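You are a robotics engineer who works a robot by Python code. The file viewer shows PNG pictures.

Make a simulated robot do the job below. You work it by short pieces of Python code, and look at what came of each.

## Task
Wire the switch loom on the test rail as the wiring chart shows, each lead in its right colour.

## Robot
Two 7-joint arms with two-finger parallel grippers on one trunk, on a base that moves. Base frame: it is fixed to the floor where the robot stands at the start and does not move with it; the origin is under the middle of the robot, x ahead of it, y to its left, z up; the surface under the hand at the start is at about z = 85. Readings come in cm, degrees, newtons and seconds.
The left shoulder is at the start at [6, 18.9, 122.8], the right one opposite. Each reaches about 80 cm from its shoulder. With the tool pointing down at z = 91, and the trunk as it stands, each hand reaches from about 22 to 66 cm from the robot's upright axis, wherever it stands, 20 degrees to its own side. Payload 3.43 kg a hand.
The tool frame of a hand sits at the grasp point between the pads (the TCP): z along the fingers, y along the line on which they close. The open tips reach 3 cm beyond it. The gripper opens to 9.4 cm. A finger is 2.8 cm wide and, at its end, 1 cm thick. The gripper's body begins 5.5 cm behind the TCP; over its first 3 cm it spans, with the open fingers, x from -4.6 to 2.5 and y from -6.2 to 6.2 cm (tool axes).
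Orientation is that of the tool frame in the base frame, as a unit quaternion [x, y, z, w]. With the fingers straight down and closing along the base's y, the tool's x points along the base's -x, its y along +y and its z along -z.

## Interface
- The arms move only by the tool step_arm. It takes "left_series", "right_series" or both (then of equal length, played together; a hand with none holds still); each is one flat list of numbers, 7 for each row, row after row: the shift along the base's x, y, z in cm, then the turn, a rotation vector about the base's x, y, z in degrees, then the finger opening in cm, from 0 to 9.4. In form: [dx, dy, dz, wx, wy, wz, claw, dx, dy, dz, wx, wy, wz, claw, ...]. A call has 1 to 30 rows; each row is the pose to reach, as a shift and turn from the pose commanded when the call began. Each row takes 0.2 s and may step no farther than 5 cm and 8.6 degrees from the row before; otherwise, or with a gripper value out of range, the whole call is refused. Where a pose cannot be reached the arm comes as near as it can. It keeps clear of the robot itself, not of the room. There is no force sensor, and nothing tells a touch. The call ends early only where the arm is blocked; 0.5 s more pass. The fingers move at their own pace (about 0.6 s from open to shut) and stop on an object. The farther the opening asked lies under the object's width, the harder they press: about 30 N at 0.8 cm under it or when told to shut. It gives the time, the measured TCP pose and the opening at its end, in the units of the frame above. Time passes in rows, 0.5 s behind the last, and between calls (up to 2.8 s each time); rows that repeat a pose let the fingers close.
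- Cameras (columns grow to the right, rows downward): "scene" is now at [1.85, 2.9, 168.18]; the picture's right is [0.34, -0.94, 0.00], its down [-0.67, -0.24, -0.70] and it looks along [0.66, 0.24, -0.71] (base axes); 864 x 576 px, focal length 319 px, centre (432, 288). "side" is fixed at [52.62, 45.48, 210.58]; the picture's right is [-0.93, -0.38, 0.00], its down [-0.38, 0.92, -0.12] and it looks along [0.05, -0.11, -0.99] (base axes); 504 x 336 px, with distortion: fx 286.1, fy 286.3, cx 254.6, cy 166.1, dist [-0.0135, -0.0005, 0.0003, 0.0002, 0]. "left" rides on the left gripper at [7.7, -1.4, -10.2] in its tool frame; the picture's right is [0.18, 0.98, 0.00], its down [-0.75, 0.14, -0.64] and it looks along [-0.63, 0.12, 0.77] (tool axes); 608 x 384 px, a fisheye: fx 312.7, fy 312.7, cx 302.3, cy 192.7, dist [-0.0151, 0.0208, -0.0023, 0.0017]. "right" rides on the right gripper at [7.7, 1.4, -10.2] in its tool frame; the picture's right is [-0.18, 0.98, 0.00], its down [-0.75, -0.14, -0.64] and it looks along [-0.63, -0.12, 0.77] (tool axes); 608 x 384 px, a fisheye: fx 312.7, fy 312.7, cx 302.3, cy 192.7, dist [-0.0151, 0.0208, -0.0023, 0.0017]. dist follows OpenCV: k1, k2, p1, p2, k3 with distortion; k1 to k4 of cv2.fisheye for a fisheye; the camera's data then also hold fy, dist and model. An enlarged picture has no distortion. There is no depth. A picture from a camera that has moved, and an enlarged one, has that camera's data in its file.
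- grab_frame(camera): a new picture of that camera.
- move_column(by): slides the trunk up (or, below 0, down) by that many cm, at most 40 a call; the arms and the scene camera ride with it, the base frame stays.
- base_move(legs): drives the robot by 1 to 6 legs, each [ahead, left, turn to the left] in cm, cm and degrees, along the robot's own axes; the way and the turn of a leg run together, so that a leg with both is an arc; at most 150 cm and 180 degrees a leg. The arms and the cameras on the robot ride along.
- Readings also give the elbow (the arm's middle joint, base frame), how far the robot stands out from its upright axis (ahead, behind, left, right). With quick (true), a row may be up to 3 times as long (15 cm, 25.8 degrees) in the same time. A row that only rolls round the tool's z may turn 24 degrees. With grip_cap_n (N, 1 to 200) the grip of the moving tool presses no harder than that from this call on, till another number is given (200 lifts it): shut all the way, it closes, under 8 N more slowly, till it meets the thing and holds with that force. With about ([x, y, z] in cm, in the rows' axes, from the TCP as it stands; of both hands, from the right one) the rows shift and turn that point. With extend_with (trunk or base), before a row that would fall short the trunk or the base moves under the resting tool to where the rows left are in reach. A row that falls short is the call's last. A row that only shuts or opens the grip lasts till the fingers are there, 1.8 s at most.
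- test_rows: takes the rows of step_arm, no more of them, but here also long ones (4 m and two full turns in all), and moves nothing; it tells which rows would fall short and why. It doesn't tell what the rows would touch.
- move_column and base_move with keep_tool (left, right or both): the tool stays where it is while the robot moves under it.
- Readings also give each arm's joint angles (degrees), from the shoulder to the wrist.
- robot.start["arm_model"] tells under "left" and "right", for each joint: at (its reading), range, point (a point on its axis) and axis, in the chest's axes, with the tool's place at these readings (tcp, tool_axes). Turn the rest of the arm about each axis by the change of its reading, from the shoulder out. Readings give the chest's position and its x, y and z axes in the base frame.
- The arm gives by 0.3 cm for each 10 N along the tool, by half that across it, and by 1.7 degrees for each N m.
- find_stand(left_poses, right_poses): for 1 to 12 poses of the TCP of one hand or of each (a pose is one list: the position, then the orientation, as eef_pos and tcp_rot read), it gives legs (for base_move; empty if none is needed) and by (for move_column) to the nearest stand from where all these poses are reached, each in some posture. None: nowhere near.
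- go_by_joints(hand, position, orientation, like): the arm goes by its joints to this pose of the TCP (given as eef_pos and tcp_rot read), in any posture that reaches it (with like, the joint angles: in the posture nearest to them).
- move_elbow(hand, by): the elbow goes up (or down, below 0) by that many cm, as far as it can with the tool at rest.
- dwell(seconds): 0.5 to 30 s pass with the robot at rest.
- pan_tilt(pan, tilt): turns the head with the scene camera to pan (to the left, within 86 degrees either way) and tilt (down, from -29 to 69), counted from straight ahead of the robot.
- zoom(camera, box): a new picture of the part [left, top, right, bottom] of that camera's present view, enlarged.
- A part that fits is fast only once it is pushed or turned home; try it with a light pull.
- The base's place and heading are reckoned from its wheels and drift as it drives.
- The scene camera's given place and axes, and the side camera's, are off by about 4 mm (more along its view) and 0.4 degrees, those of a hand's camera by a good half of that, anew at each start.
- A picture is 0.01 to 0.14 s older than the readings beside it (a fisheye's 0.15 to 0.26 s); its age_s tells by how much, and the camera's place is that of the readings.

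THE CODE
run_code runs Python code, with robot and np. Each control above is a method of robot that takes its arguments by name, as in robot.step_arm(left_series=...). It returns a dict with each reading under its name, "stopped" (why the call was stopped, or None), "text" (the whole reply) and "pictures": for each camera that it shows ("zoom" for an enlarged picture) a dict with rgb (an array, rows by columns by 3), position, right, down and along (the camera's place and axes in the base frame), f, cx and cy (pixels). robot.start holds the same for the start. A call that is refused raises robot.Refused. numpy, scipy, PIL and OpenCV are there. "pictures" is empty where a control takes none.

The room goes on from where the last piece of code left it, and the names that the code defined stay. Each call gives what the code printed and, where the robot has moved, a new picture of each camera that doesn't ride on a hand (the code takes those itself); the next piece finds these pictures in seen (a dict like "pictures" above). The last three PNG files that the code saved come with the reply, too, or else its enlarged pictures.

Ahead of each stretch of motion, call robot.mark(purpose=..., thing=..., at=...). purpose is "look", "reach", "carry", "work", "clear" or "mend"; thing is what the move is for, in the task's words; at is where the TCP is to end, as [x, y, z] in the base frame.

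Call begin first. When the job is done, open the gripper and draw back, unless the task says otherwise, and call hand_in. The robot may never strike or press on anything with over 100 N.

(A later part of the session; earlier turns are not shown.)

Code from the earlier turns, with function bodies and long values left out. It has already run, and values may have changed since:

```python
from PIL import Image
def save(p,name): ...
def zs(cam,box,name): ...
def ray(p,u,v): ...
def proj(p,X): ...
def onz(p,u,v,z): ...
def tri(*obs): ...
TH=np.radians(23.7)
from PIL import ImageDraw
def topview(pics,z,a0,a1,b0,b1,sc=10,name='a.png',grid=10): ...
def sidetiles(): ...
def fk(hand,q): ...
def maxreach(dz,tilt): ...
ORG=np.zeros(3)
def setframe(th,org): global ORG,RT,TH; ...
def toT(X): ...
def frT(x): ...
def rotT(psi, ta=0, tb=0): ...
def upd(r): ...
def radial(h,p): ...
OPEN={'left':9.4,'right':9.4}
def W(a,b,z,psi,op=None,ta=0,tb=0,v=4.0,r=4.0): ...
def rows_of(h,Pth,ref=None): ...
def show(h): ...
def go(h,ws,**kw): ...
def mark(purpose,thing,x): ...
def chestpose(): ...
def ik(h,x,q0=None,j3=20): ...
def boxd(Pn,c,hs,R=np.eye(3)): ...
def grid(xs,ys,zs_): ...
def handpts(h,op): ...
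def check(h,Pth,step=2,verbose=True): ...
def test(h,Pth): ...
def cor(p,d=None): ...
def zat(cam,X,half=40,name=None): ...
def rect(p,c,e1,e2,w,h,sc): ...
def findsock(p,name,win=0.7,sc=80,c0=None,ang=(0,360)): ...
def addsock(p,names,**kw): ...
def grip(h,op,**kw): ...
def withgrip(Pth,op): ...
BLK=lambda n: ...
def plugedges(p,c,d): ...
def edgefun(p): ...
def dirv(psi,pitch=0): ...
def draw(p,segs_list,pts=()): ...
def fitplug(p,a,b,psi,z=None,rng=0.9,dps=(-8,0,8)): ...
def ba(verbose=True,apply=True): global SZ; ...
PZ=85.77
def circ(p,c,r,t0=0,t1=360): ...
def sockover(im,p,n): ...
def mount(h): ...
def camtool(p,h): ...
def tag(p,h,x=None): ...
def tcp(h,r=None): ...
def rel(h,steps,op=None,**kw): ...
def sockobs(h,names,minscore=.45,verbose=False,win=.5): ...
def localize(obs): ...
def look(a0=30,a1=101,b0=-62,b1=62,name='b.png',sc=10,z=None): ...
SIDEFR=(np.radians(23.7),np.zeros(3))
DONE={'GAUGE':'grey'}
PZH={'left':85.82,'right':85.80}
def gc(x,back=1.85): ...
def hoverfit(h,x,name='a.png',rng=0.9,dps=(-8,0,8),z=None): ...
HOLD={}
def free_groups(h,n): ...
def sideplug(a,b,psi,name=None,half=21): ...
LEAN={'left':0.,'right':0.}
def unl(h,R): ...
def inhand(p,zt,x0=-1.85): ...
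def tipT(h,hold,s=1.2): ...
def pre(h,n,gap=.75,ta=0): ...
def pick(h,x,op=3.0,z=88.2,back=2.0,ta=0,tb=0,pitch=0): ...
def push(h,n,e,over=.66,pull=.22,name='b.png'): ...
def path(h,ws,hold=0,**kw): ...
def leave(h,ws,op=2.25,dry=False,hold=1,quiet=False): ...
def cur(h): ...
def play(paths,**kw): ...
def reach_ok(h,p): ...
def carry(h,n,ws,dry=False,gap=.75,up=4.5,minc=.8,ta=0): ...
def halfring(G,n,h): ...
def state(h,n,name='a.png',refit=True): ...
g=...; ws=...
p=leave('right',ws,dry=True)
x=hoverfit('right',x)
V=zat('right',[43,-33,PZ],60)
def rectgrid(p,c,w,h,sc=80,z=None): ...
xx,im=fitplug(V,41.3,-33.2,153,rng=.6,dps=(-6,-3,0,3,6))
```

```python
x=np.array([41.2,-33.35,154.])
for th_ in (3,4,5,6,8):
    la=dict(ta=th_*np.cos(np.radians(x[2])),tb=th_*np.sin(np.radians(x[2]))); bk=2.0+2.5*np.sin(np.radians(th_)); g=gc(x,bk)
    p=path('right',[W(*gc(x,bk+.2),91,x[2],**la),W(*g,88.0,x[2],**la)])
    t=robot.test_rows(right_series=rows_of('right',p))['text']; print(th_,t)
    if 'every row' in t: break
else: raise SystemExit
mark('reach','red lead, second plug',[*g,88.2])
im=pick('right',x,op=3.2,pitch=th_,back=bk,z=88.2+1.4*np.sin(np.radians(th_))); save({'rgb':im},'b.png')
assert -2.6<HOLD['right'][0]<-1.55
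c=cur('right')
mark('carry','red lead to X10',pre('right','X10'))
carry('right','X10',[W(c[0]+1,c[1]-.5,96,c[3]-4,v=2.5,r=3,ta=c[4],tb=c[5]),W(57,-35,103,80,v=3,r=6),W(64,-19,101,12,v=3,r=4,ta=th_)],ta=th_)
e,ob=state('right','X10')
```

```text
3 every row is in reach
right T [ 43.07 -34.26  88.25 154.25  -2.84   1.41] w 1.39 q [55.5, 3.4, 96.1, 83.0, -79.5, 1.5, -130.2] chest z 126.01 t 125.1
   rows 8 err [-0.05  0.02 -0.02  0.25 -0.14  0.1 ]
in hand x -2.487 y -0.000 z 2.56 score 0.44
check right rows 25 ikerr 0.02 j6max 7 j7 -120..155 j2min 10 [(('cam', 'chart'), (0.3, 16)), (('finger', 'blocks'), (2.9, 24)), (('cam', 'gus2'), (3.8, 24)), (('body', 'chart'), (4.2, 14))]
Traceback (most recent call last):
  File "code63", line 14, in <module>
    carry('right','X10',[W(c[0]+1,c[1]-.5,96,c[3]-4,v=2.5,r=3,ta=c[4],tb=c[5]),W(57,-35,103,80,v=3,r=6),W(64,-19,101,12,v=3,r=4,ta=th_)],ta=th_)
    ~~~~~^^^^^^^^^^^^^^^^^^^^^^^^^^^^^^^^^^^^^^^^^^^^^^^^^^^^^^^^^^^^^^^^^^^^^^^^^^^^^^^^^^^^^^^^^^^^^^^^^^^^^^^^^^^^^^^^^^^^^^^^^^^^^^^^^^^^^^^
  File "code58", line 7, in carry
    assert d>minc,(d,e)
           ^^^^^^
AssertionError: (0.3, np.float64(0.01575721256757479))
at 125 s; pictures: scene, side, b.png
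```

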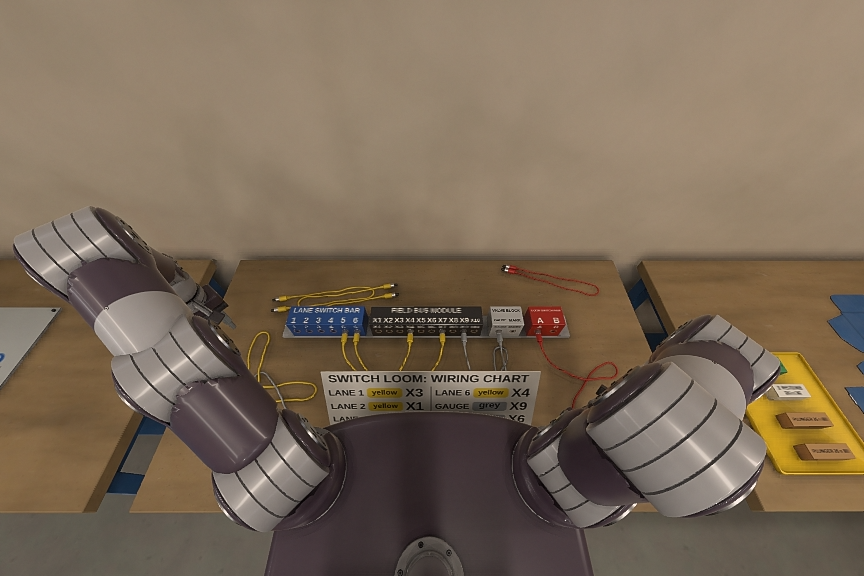

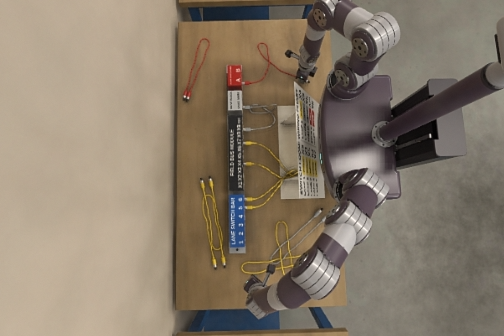

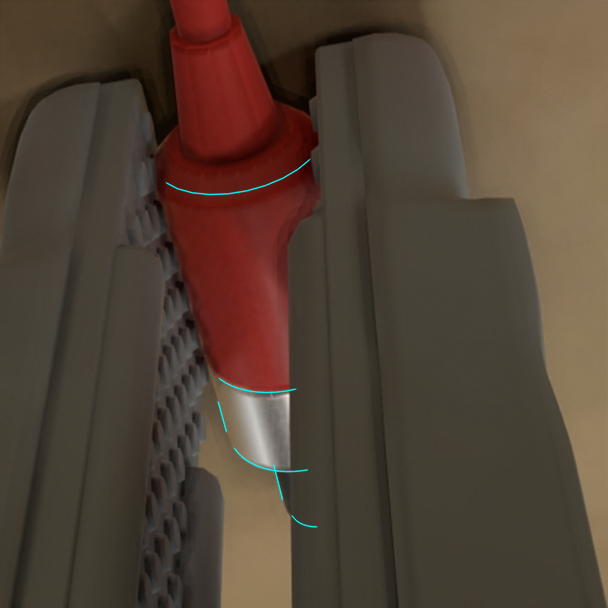

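```python
carry('right','X10',[W(c[0]+1,c[1]-.5,96,c[3]-4,v=2.5,r=3,ta=c[4],tb=c[5]),W(60,-36,102,75,v=3,r=6),W(66.5,-23,99.5,15,v=3,r=4,ta=th_)],ta=th_,minc=2)
e,ob=state('right','X10')
```

```text
check right rows 26 ikerr 0.02 j6max 10 j7 -124..155 j2min 10 [(('finger', 'blocks'), (2.9, 25)), (('cam', 'chart'), (3.4, 18)), (('cam', 'gus2'), (3.8, 25)), (('body', 'blocks'), (4.8, 25))]
right T [ 66.5  -13.68  92.13   0.28   2.42   0.26] w 1.39 q [-10.8, 48.7, 16.3, 113.1, 6.8, -0.8, 3.9] chest z 125.32 t 131.9
   rows 28 err [ 0.3  -0.23  0.07  0.21 -0.49  0.2 ]
in hand x -2.484 y -0.017 z 2.56 score 0.56
half ring [-0.08  0.05] score 0.60 from the others [-0.11  0.04]
['X5', 'X6', 'X8', 'MARK'] shift [-0.15  0.11  0.12] rms 0.3 | tip-socket [-0.63 -0.05  0.06] D -0.57 ang [0.31 2.51 0.11]
at 132 s; pictures: scene, side, a.png
```

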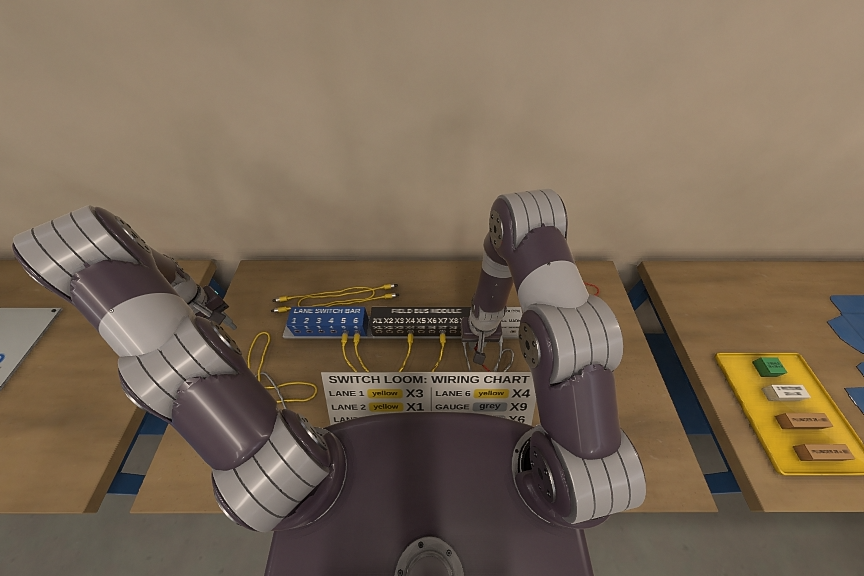

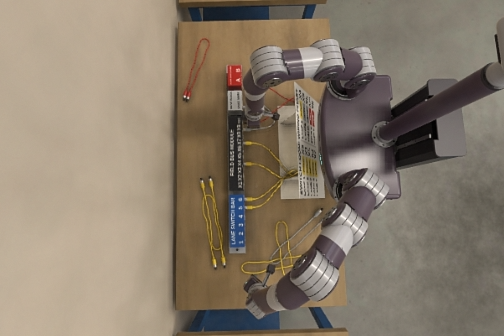

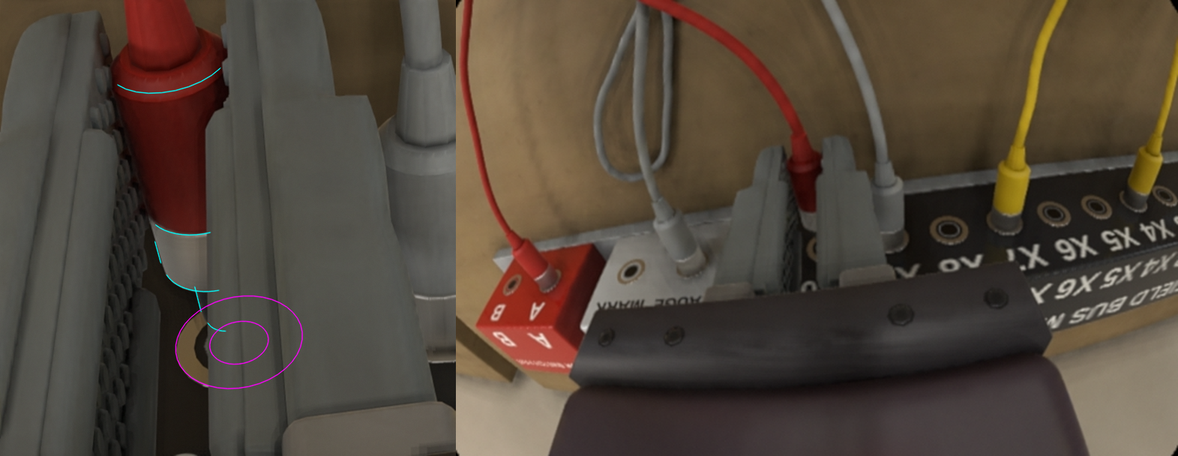

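```python
mark('work','red plug into X10',pre('right','X10',-1.2))
assert push('right','X10',e,name='b.png'); DONE['X10']='red'; LEAN['right']=0.
x=[53.9,59.3,96.5]; g=gc(x,2)
pr=leave('right',[W(69,-24,102,0,op=3.2,r=6),W(70,-44,106,-20)],dry=True)
pl=path('left',[W(g[0]+1,g[1]-.5,100,90,op=3.2,r=3),W(*g,94.5,x[2],v=2.5)],hold=1); check('left',pl); reach_ok('left',pl); reach_ok('right',pr)
pl=np.vstack([np.tile(np.r_[cur('left'),OPEN['left']],(max(1,len(pr)-len(pl)),1)),pl])
mark('reach','yellow lead at the left, first plug',[*g,88.2])
play({'left':pl,'right':pr})
x=hoverfit('left',x)
look(30,80,-50,62,sc=10,name='c.png');
```

```text
right T [ 68.36 -13.54  91.94  -0.08   2.9    0.46] w 1.39 q [-10.2, 55.9, 7.8, 113.3, -6.2, -0.1, 16.6] chest z 126.53 t 137.4
['X5', 'X6', 'X8', 'MARK'] shift [-0.11  0.09  0.06] rms 0.2 | tip-socket [ 1.22 -0.02 -0.06] D 1.16 ang [-0.08  2.9   0.46]
SEATED
check right rows 12 ikerr 0.00 j6max 38 j7 -14..9 j2min 32 [(('finger', 'blocks'), (1.6, 0)), (('cam', 'chart'), (5.9, 0)), (('cam', 'gus2'), (8.6, 0)), (('body', 'blocks'), (9.9, 0))]
check left rows 10 ikerr 0.00 j6max 36 j7 7..34 j2min 43 [(('finger', 'blocks'), (11.9, 0)), (('body', 'blocks'), (15.8, 0)), (('cam', 'blocks'), (19.2, 9)), (('wrist', 'blocks'), (21.1, 0))]
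left T [54.24 57.34 94.53 96.41 -0.02 -0.33] w 3.2 q [62.5, 64.6, -4.6, 95.0, 0.3, 25.2, 33.5] chest z 126.34 t 141.1
   rows 15 err [ 0.11  0.03  0.03 -0.09 -0.02 -0.33]
right T [ 69.72 -43.84 106.05 -19.79  -0.4   -0.44] w 3.14 q [33.8, 42.8, 3.2, 98.5, -0.8, 35.5, -13.3] chest z 126.34 t 141.1
   rows 15 err [-0.28  0.16  0.05  0.21 -0.4  -0.44]
plug front [53.81 59.56 97.8 ] score 0.75
at 141 s; pictures: scene, side, b.png, a.png, c.png
```

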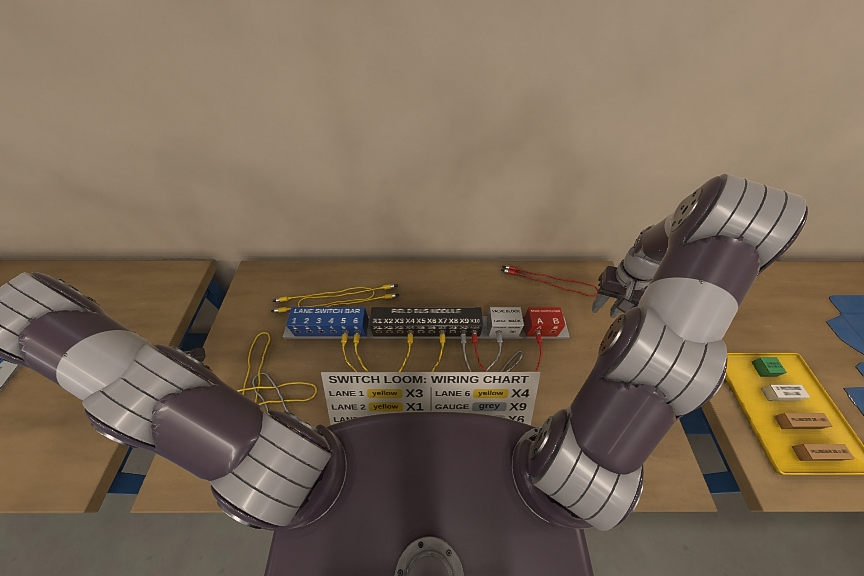

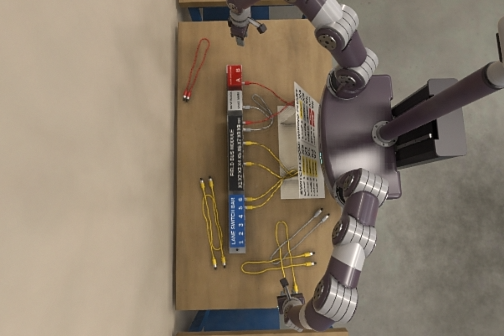

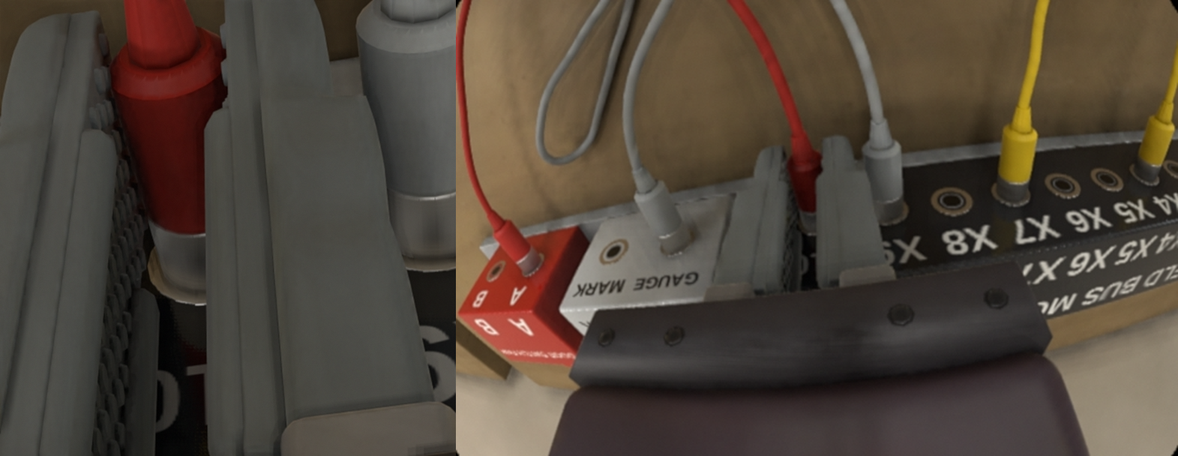

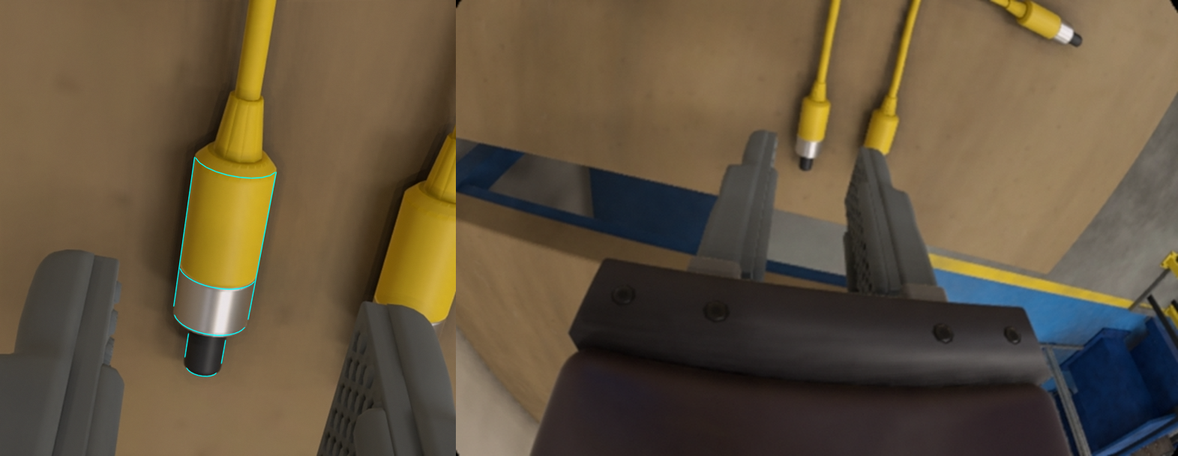

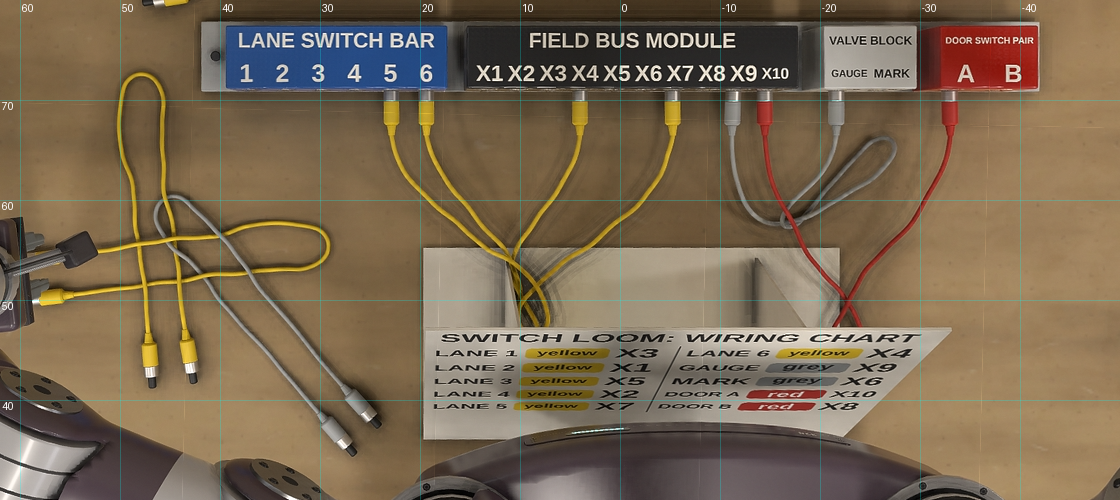

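```python
PZH['left']=85.80
mark('reach','yellow lead at the left, first plug',[*gc(x,2),88.2])
im=pick('left',x,op=2.8)
c=cur('left')
mark('carry','yellow lead to X2',pre('left','X2'))
p=path('left',[W(c[0]+.5,c[1]-1.5,96,c[3]-5,v=2.5,r=4),W(60,35,105,45,v=3,r=6),W(65.5,11,109,0,v=2.5)],hold=1)
d,_=check('left',p[2:]); reach_ok('left',p); assert d>2
play({'left':p})
look(30,80,-10,66,sc=13,name='b.png'); zs('scene',[190,310,420,430],'c.png');
save(robot.grab_frame(camera='left')['pictures']['left'],'a.png')
```

```text
left T [54.   57.43 88.28 97.96 -0.06  0.23] w 1.4 q [62.7, 73.5, -2.7, 88.0, -0.1, 20.9, 35.2] chest z 126.34 t 143.0
   rows 8 err [-0.09 -0.14  0.08  0.16 -0.05  0.23]
in hand x -2.139 y 0.048 z 2.49 score 0.55
check left rows 22 ikerr 0.00 j6max 27 j7 12..32 j2min 17 [(('cam', 'chart'), (4.9, 12)), (('body', 'chart'), (8.8, 14)), (('finger', 'chart'), (9.8, 14)), (('wrist', 'chart'), (10.3, 14))]
left T [ 65.48  10.98 109.04  -0.05   0.    -0.37] w 1.4 q [-11.9, 26.8, 2.3, 126.2, 0.7, 24.4, 11.0] chest z 126.45 t 151.4
   rows 24 err [-0.02 -0.02  0.04 -0.05  0.   -0.37]
at 151 s; pictures: scene, side, b.png, c.png, a.png
```

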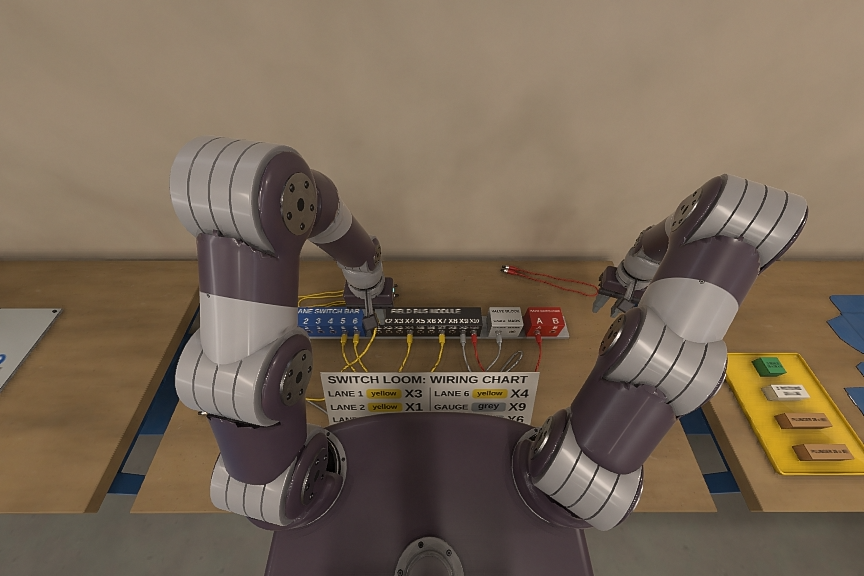

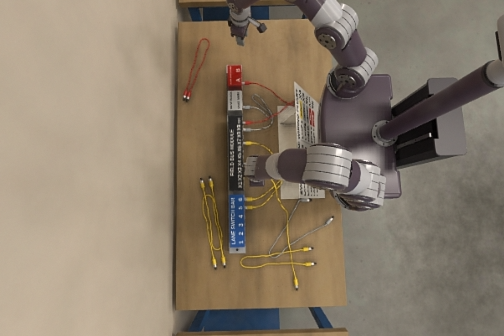

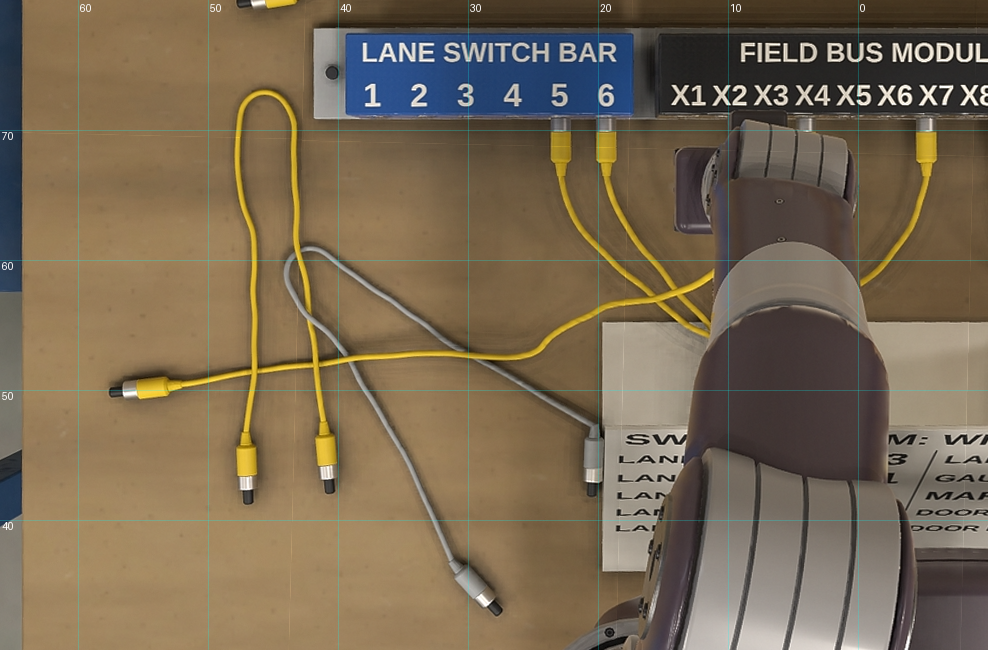

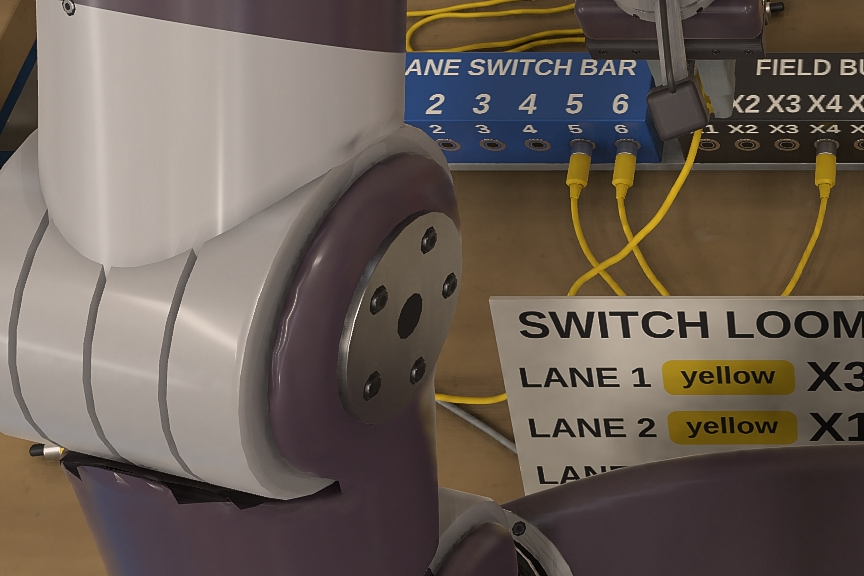

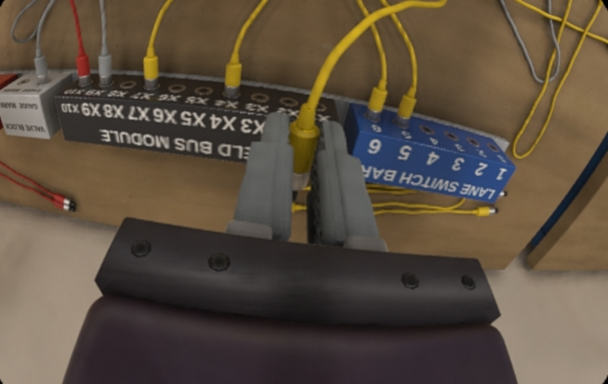

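```python
def carry(h,n,ws,dry=False,gap=.75,up=4.5,minc=.8,ta=0):
    t=pre(h,n,gap,ta)
    p=path(h,ws+[W(t[0]-.4,t[1],t[2]+up,0,v=3.5,r=2.2,ta=ta),W(*t,0,v=1.6,ta=ta)],hold=1)
    d,e=check(h,p[2:]); reach_ok(h,p)
    if dry: return p
    assert d>minc,(d,e)
    return play({h:p})
def seat(h,n,col):
    e,ob=state(h,n)
    assert abs(e[1])<.35 and abs(e[2])<.3,e
    mark('work',col+' plug into '+LAB(n),pre(h,n,-1.2))
    ok=push(h,n,e)
    if ok: DONE[n]=col; LEAN[h]=0.
    return ok
LAB=lambda n:'LANE '+n[1] if n[0]=='L' else 'DOOR '+n if n in'AB' else n
carry('left','X2',[])
seat('left','X2','yellow')
```

```text
check left rows 8 ikerr 0.00 j6max 16 j7 11..12 j2min 30 [(('finger', 'blocks'), (2.7, 7)), (('cam', 'chart'), (3.8, 0)), (('body', 'blocks'), (4.4, 7)), (('cam', 'gus1'), (4.9, 7))]
left T [66.52 10.46 91.84 -0.12  0.03  0.33] w 1.4 q [-12.7, 52.7, 13.2, 110.7, -6.3, 3.2, 18.7] chest z 126.45 t 153.9
   rows 10 err [-0.09 -0.06 -0.15 -0.12  0.03  0.33]
in hand x -2.134 y 0.060 z 2.49 score 0.51
half ring [-0.1  -0.21] score 0.89 from the others [-0.13 -0.24]
['L4', 'X5', 'X6', 'X8'] shift [0.13 0.13 0.1 ] rms 0.1 | tip-socket [-0.71  0.09 -0.05] D -0.75 ang [-0.12  0.03  0.33]
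left T [68.46 10.52 91.95 -0.07  0.32  0.35] w 1.4 q [-12.1, 54.2, 11.5, 107.8, -3.8, 6.2, 15.7] chest z 126.4 t 155.7
['L4', 'X5', 'X6', 'X8'] shift [0.09 0.   0.01] rms 0.2 | tip-socket [ 1.19  0.03 -0.  ] D 1.19 ang [-0.07  0.32  0.35]
SEATED
at 156 s; pictures: scene, side, a.png, b.png
```

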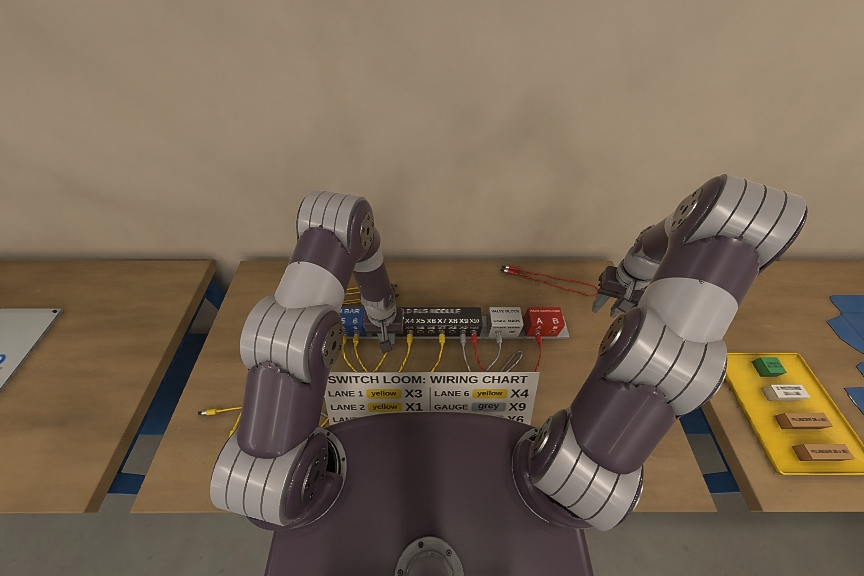

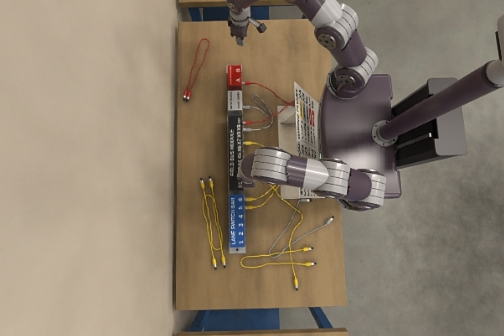

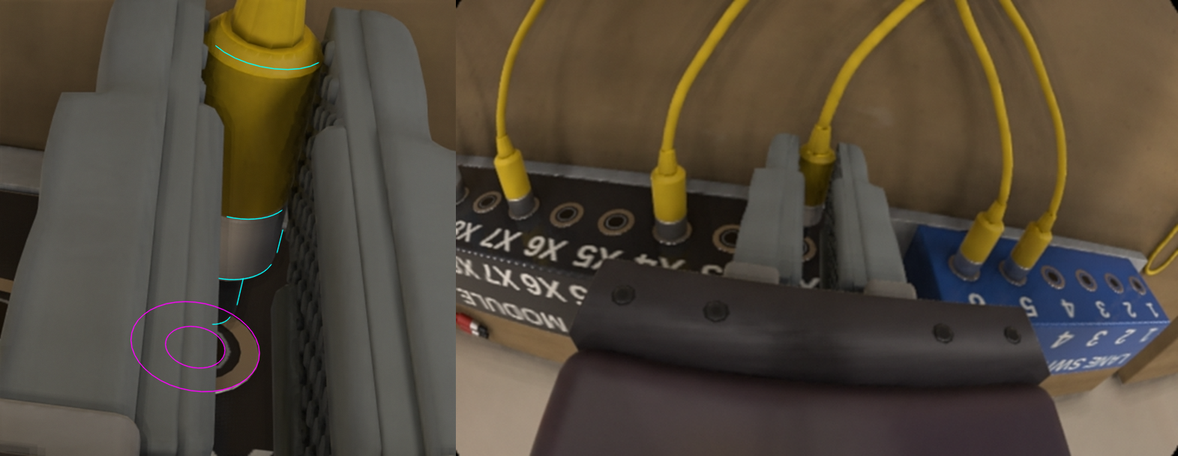

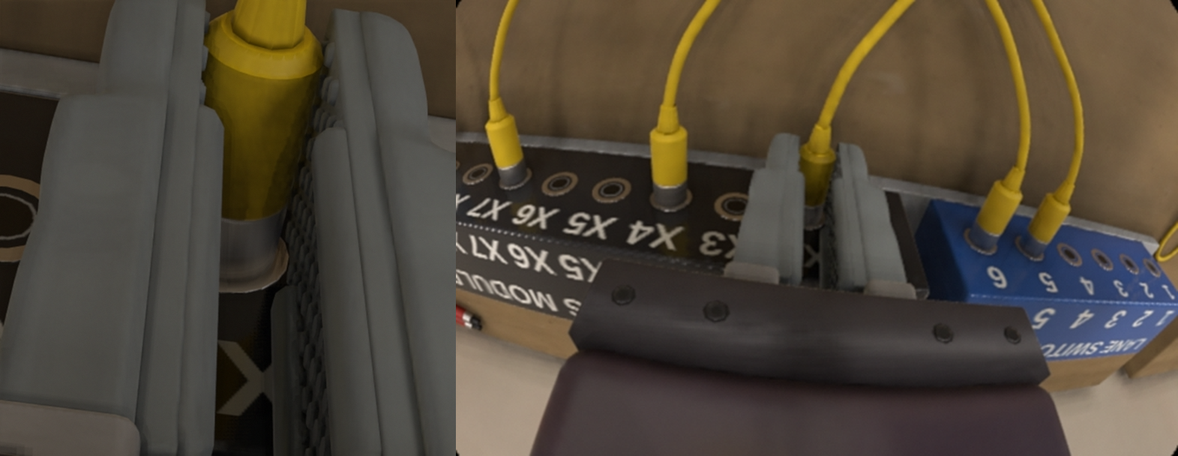

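```python
mark('reach','cable of the hooked yellow lead',[66,43.3,88.1])
leave('left',[W(66.5,25,100,0,op=2.4,r=6),W(66,42,98,2,r=3),W(66,43.3,94,2,v=2.5)])
V=zat('left',[65,44.5,85.2],90)
Image.fromarray(rectgrid(V,[65,44.5],12,14,sc=50,z=85.25)).save('a.png')
save(robot.grab_frame(camera='left')['pictures']['left'],'b.png')
look(30,90,10,66,sc=12,name='c.png');
```

```text
check left rows 13 ikerr 0.00 j6max 22 j7 -37..10 j2min 36 [(('finger', 'blocks'), (1.7, 0)), (('cam', 'chart'), (4.8, 2)), (('body', 'blocks'), (6.4, 12)), (('bump', 'blocks'), (8.6, 12))]
left T [65.86 43.29 93.98  1.86 -0.47 -0.31] w 2.28 q [38.2, 55.8, 8.6, 96.4, 0.0, 19.7, -36.5] chest z 126.35 t 159.8
   rows 16 err [-0.14 -0.01 -0.02 -0.14 -0.47 -0.31]
at 160 s; pictures: scene, side, a.png, b.png, c.png
```

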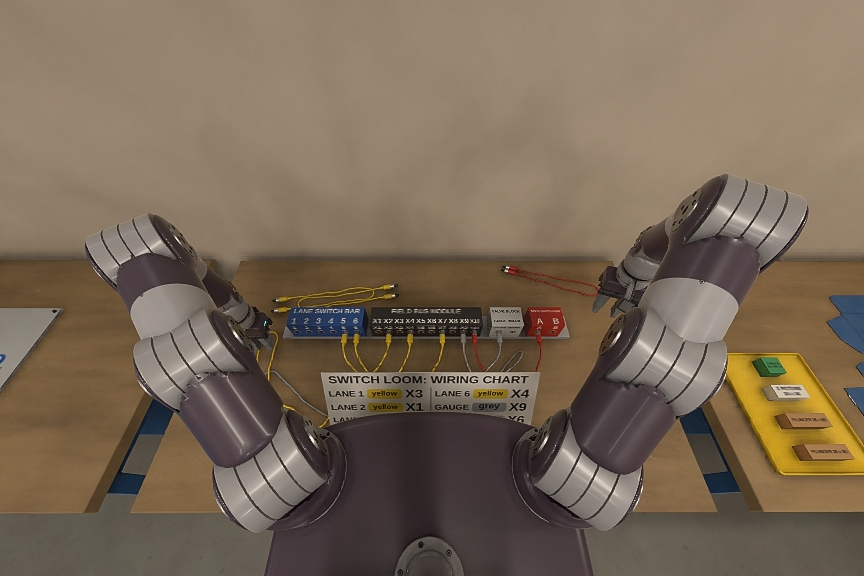

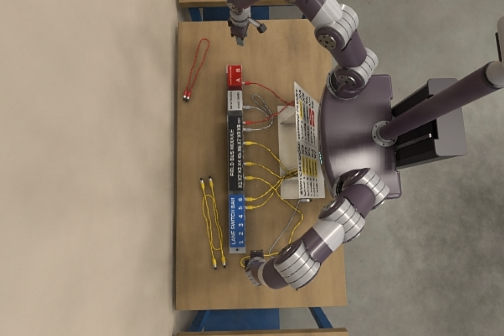

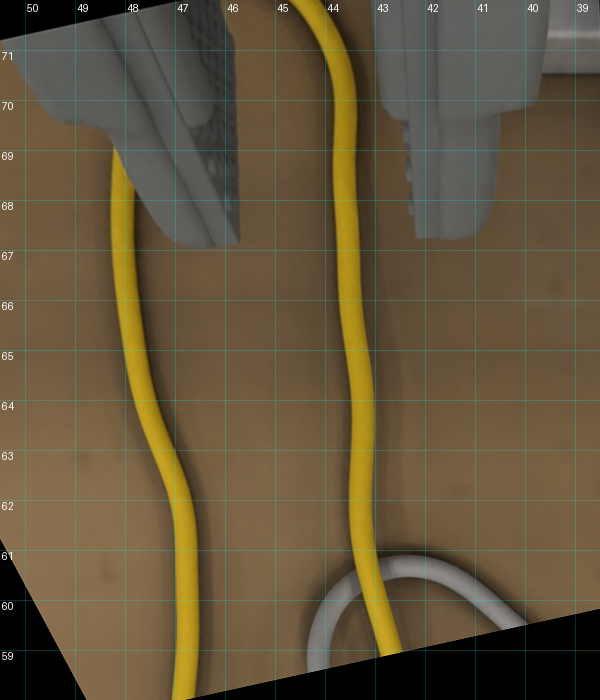

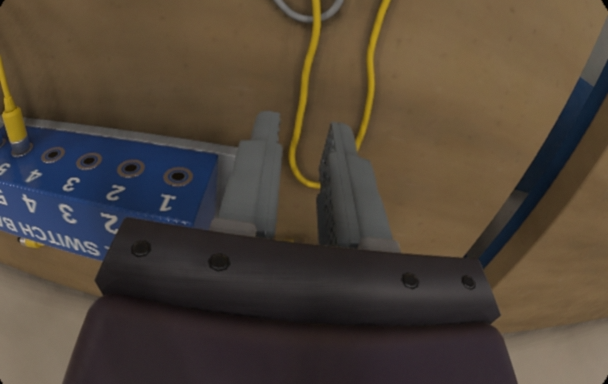

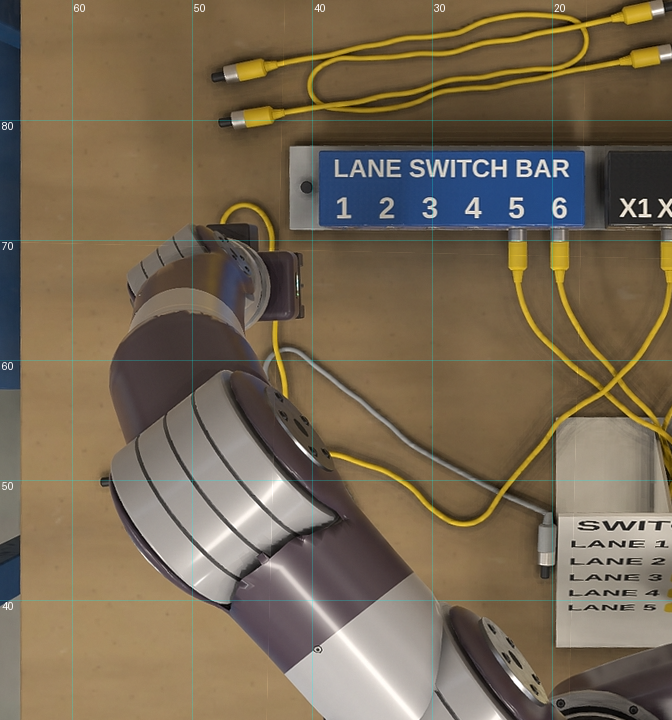

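```python
p=path('left',[W(66,43.5,90.5,4,v=2.5,r=2),W(66,43.5,88.08,4,v=1.4)],hold=1)
r=play({'left':withgrip(p,0.0)})
assert .15<r['left_gripper_width']<.6
mark('work','hooked yellow lead, drawn out of the grey lead',[81,51,105])
p=path('left',[W(68,44.5,95,6,v=2,r=4),W(81,51,105,18,ta=8,tb=3,v=1.8)],hold=1); check('left',p); reach_ok('left',p)
play({'left':p})
look(30,95,10,66,sc=12,name='b.png'); zs('scene',[170,270,350,420],'c.png');
save(robot.grab_frame(camera='left')['pictures']['left'],'a.png')
```

```text
left T [66.07 43.52 88.15  4.25  0.07  0.01] w 0.35 q [38.4, 64.9, 10.1, 89.5, 0.3, 15.3, -34.6] chest z 126.35 t 161.7
   rows 8 err [0.07 0.02 0.07 0.25 0.07 0.01]
check left rows 16 ikerr 0.00 j6max 53 j7 -34..-19 j2min 51 [(('body', 'blocks'), (1.9, 0)), (('finger', 'blocks'), (4.3, 2)), (('bump', 'blocks'), (4.7, 0)), (('wrist', 'blocks'), (6.8, 0))]
left T [ 81.08  51.03 104.87  17.8    8.05   2.93] w 0.35 q [35.8, 66.6, -5.5, 62.3, 3.2, 48.3, -20.1] chest z 126.35 t 165.2
   rows 16 err [ 0.07  0.02 -0.13 -0.2   0.05 -0.07]
at 167 s; pictures: scene, side, b.png, c.png, a.png
```

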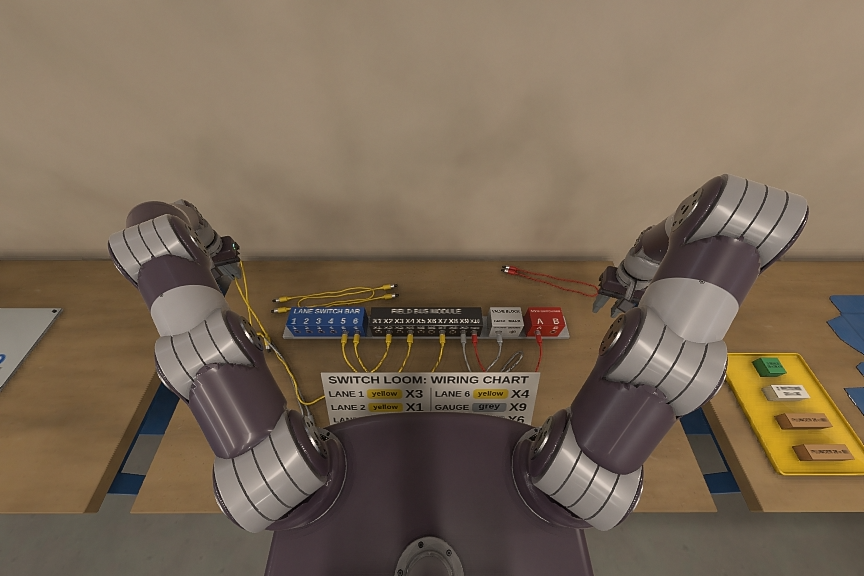

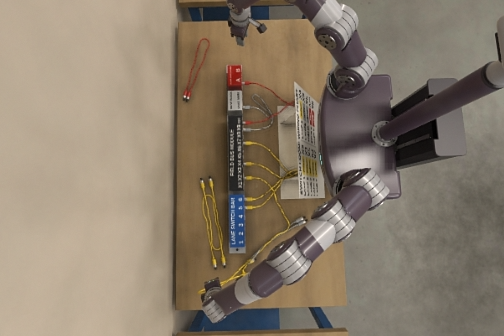

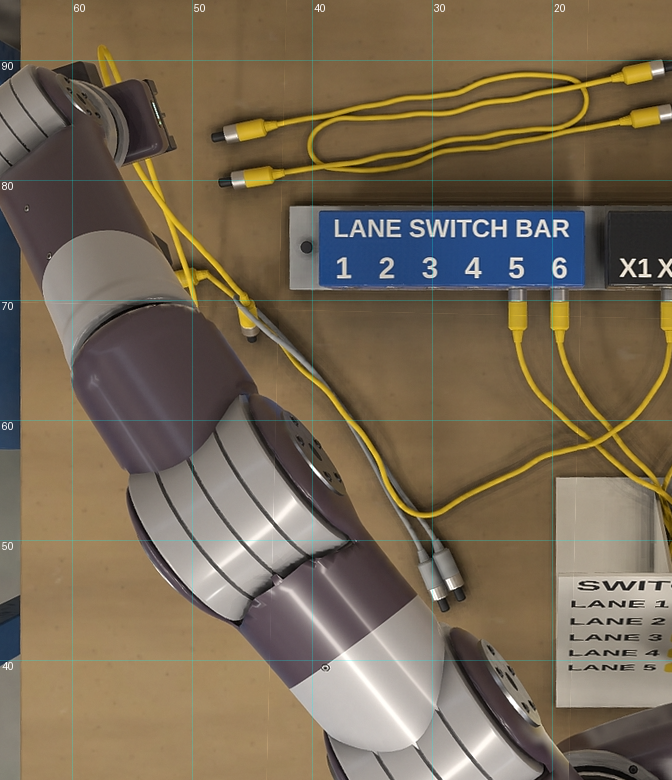

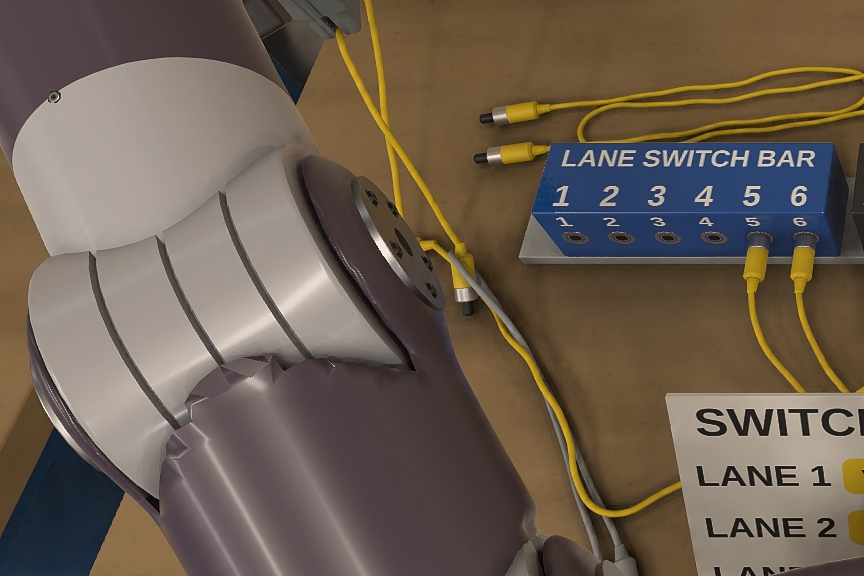

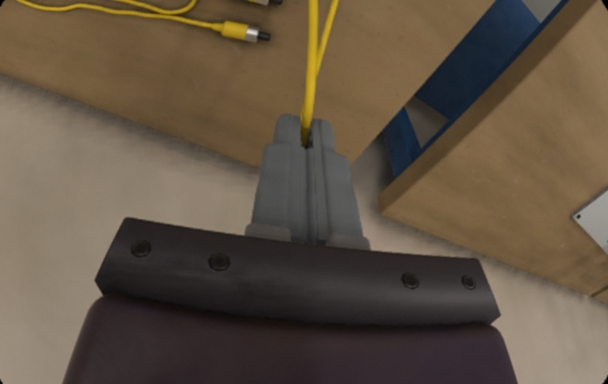

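```python
N1=zs('scene',[240,325,288,357],'a.png')
ref=robot.start['pictures']['side']
N2=zs('side',[225,245,273,277],'b.png'); Image.fromarray(N2['rgb']).resize((1008,664),Image.LANCZOS).save('b.png')
N3=zs('scene',[255,340,345,430],'c.png')
```

```text
at 171 s; pictures: a.png, b.png, c.png
```

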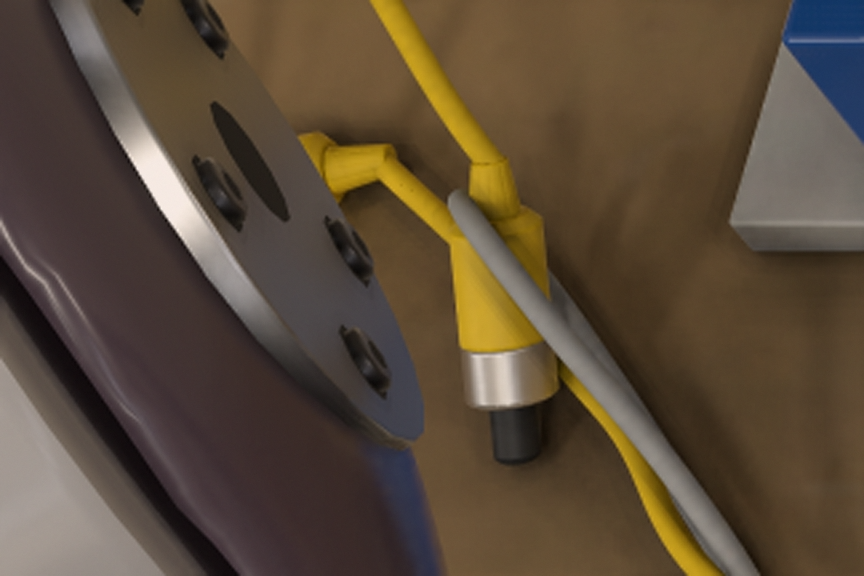

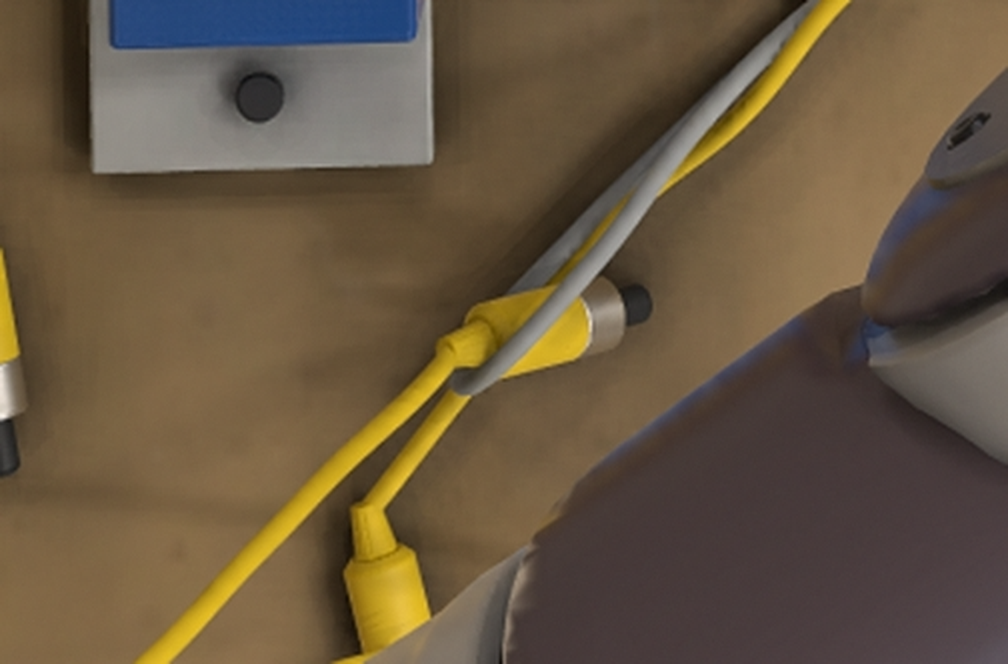

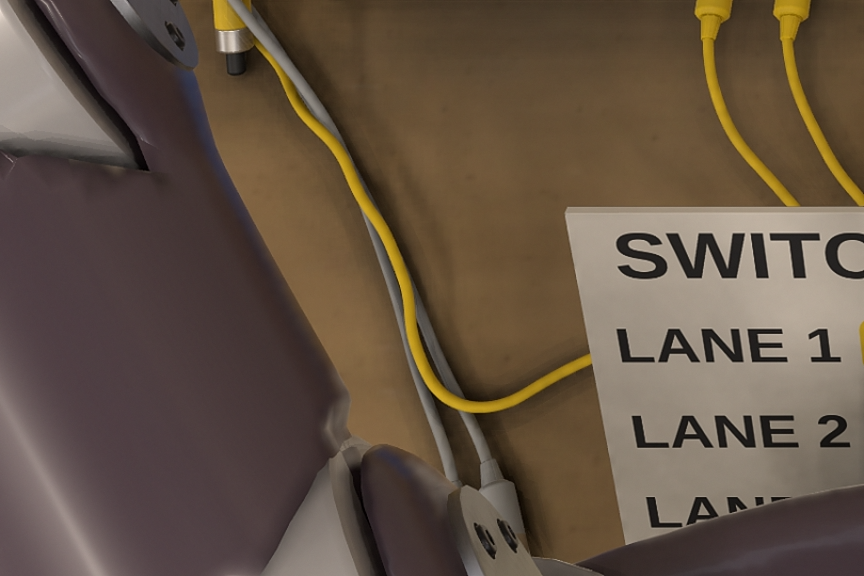

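```python
mark('mend','hooked yellow lead, slackened',[81,50.5,93])
p=path('left',[W(81,50.5,93,18,ta=8,tb=3,v=1.8)],hold=1); check('left',p); reach_ok('left',p)
play({'left':p})
def knot(c=(68,45),name='a.png',hs=26,hd=24):
    S=robot.grab_frame(camera='scene')['pictures']['scene']; u,v=proj(S,frT(np.array([*c,86.])))
    A=robot.zoom(camera='scene',box=[float(u-hs*1.5),float(v-hs),float(u+hs*1.5),float(v+hs)])['pictures']['zoom']
    ia=topview([A],86.0,c[0]-9,c[0]+9,c[1]-10,c[1]+10,sc=36,name='_a.png',grid=2)
    th,o=TH,ORG.copy(); setframe(*SIDEFR)
    u,v=proj(robot.start['pictures']['side'],frT(np.array([*c,86.35])))
    B=robot.zoom(camera='side',box=[float(u-hd*1.5),float(v-hd),float(u+hd*1.5),float(v+hd)])['pictures']['zoom']
    ib=topview([B],86.35,c[0]-9,c[0]+9,c[1]-10,c[1]+10,sc=36,name='_b.png',grid=2); setframe(th,o)
    Image.fromarray(np.hstack([np.array(Image.open('_a.png')),np.array(Image.open('_b.png'))])).save(name)
    import os; os.remove('_a.png'); os.remove('_b.png')
knot(hs=32,hd=26)
look(30,95,10,66,sc=12,name='b.png');
save(robot.grab_frame(camera='left')['pictures']['left'],'c.png')
```

```text
check left rows 10 ikerr 0.00 j6max 52 j7 -20..-19 j2min 58 [(('body', 'blocks'), (7.8, 9)), (('cam', 'blocks'), (9.6, 9)), (('finger', 'blocks'), (10.2, 9)), (('wrist', 'blocks'), (12.7, 9))]
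left T [80.95 50.33 93.05 18.25  7.99  3.49] w 0.33 q [35.1, 79.7, -2.0, 54.7, 2.9, 39.0, -19.1] chest z 126.35 t 174.0
   rows 10 err [-0.05 -0.17  0.05  0.25 -0.01  0.49]
at 174 s; pictures: scene, side, a.png, b.png, c.png
```

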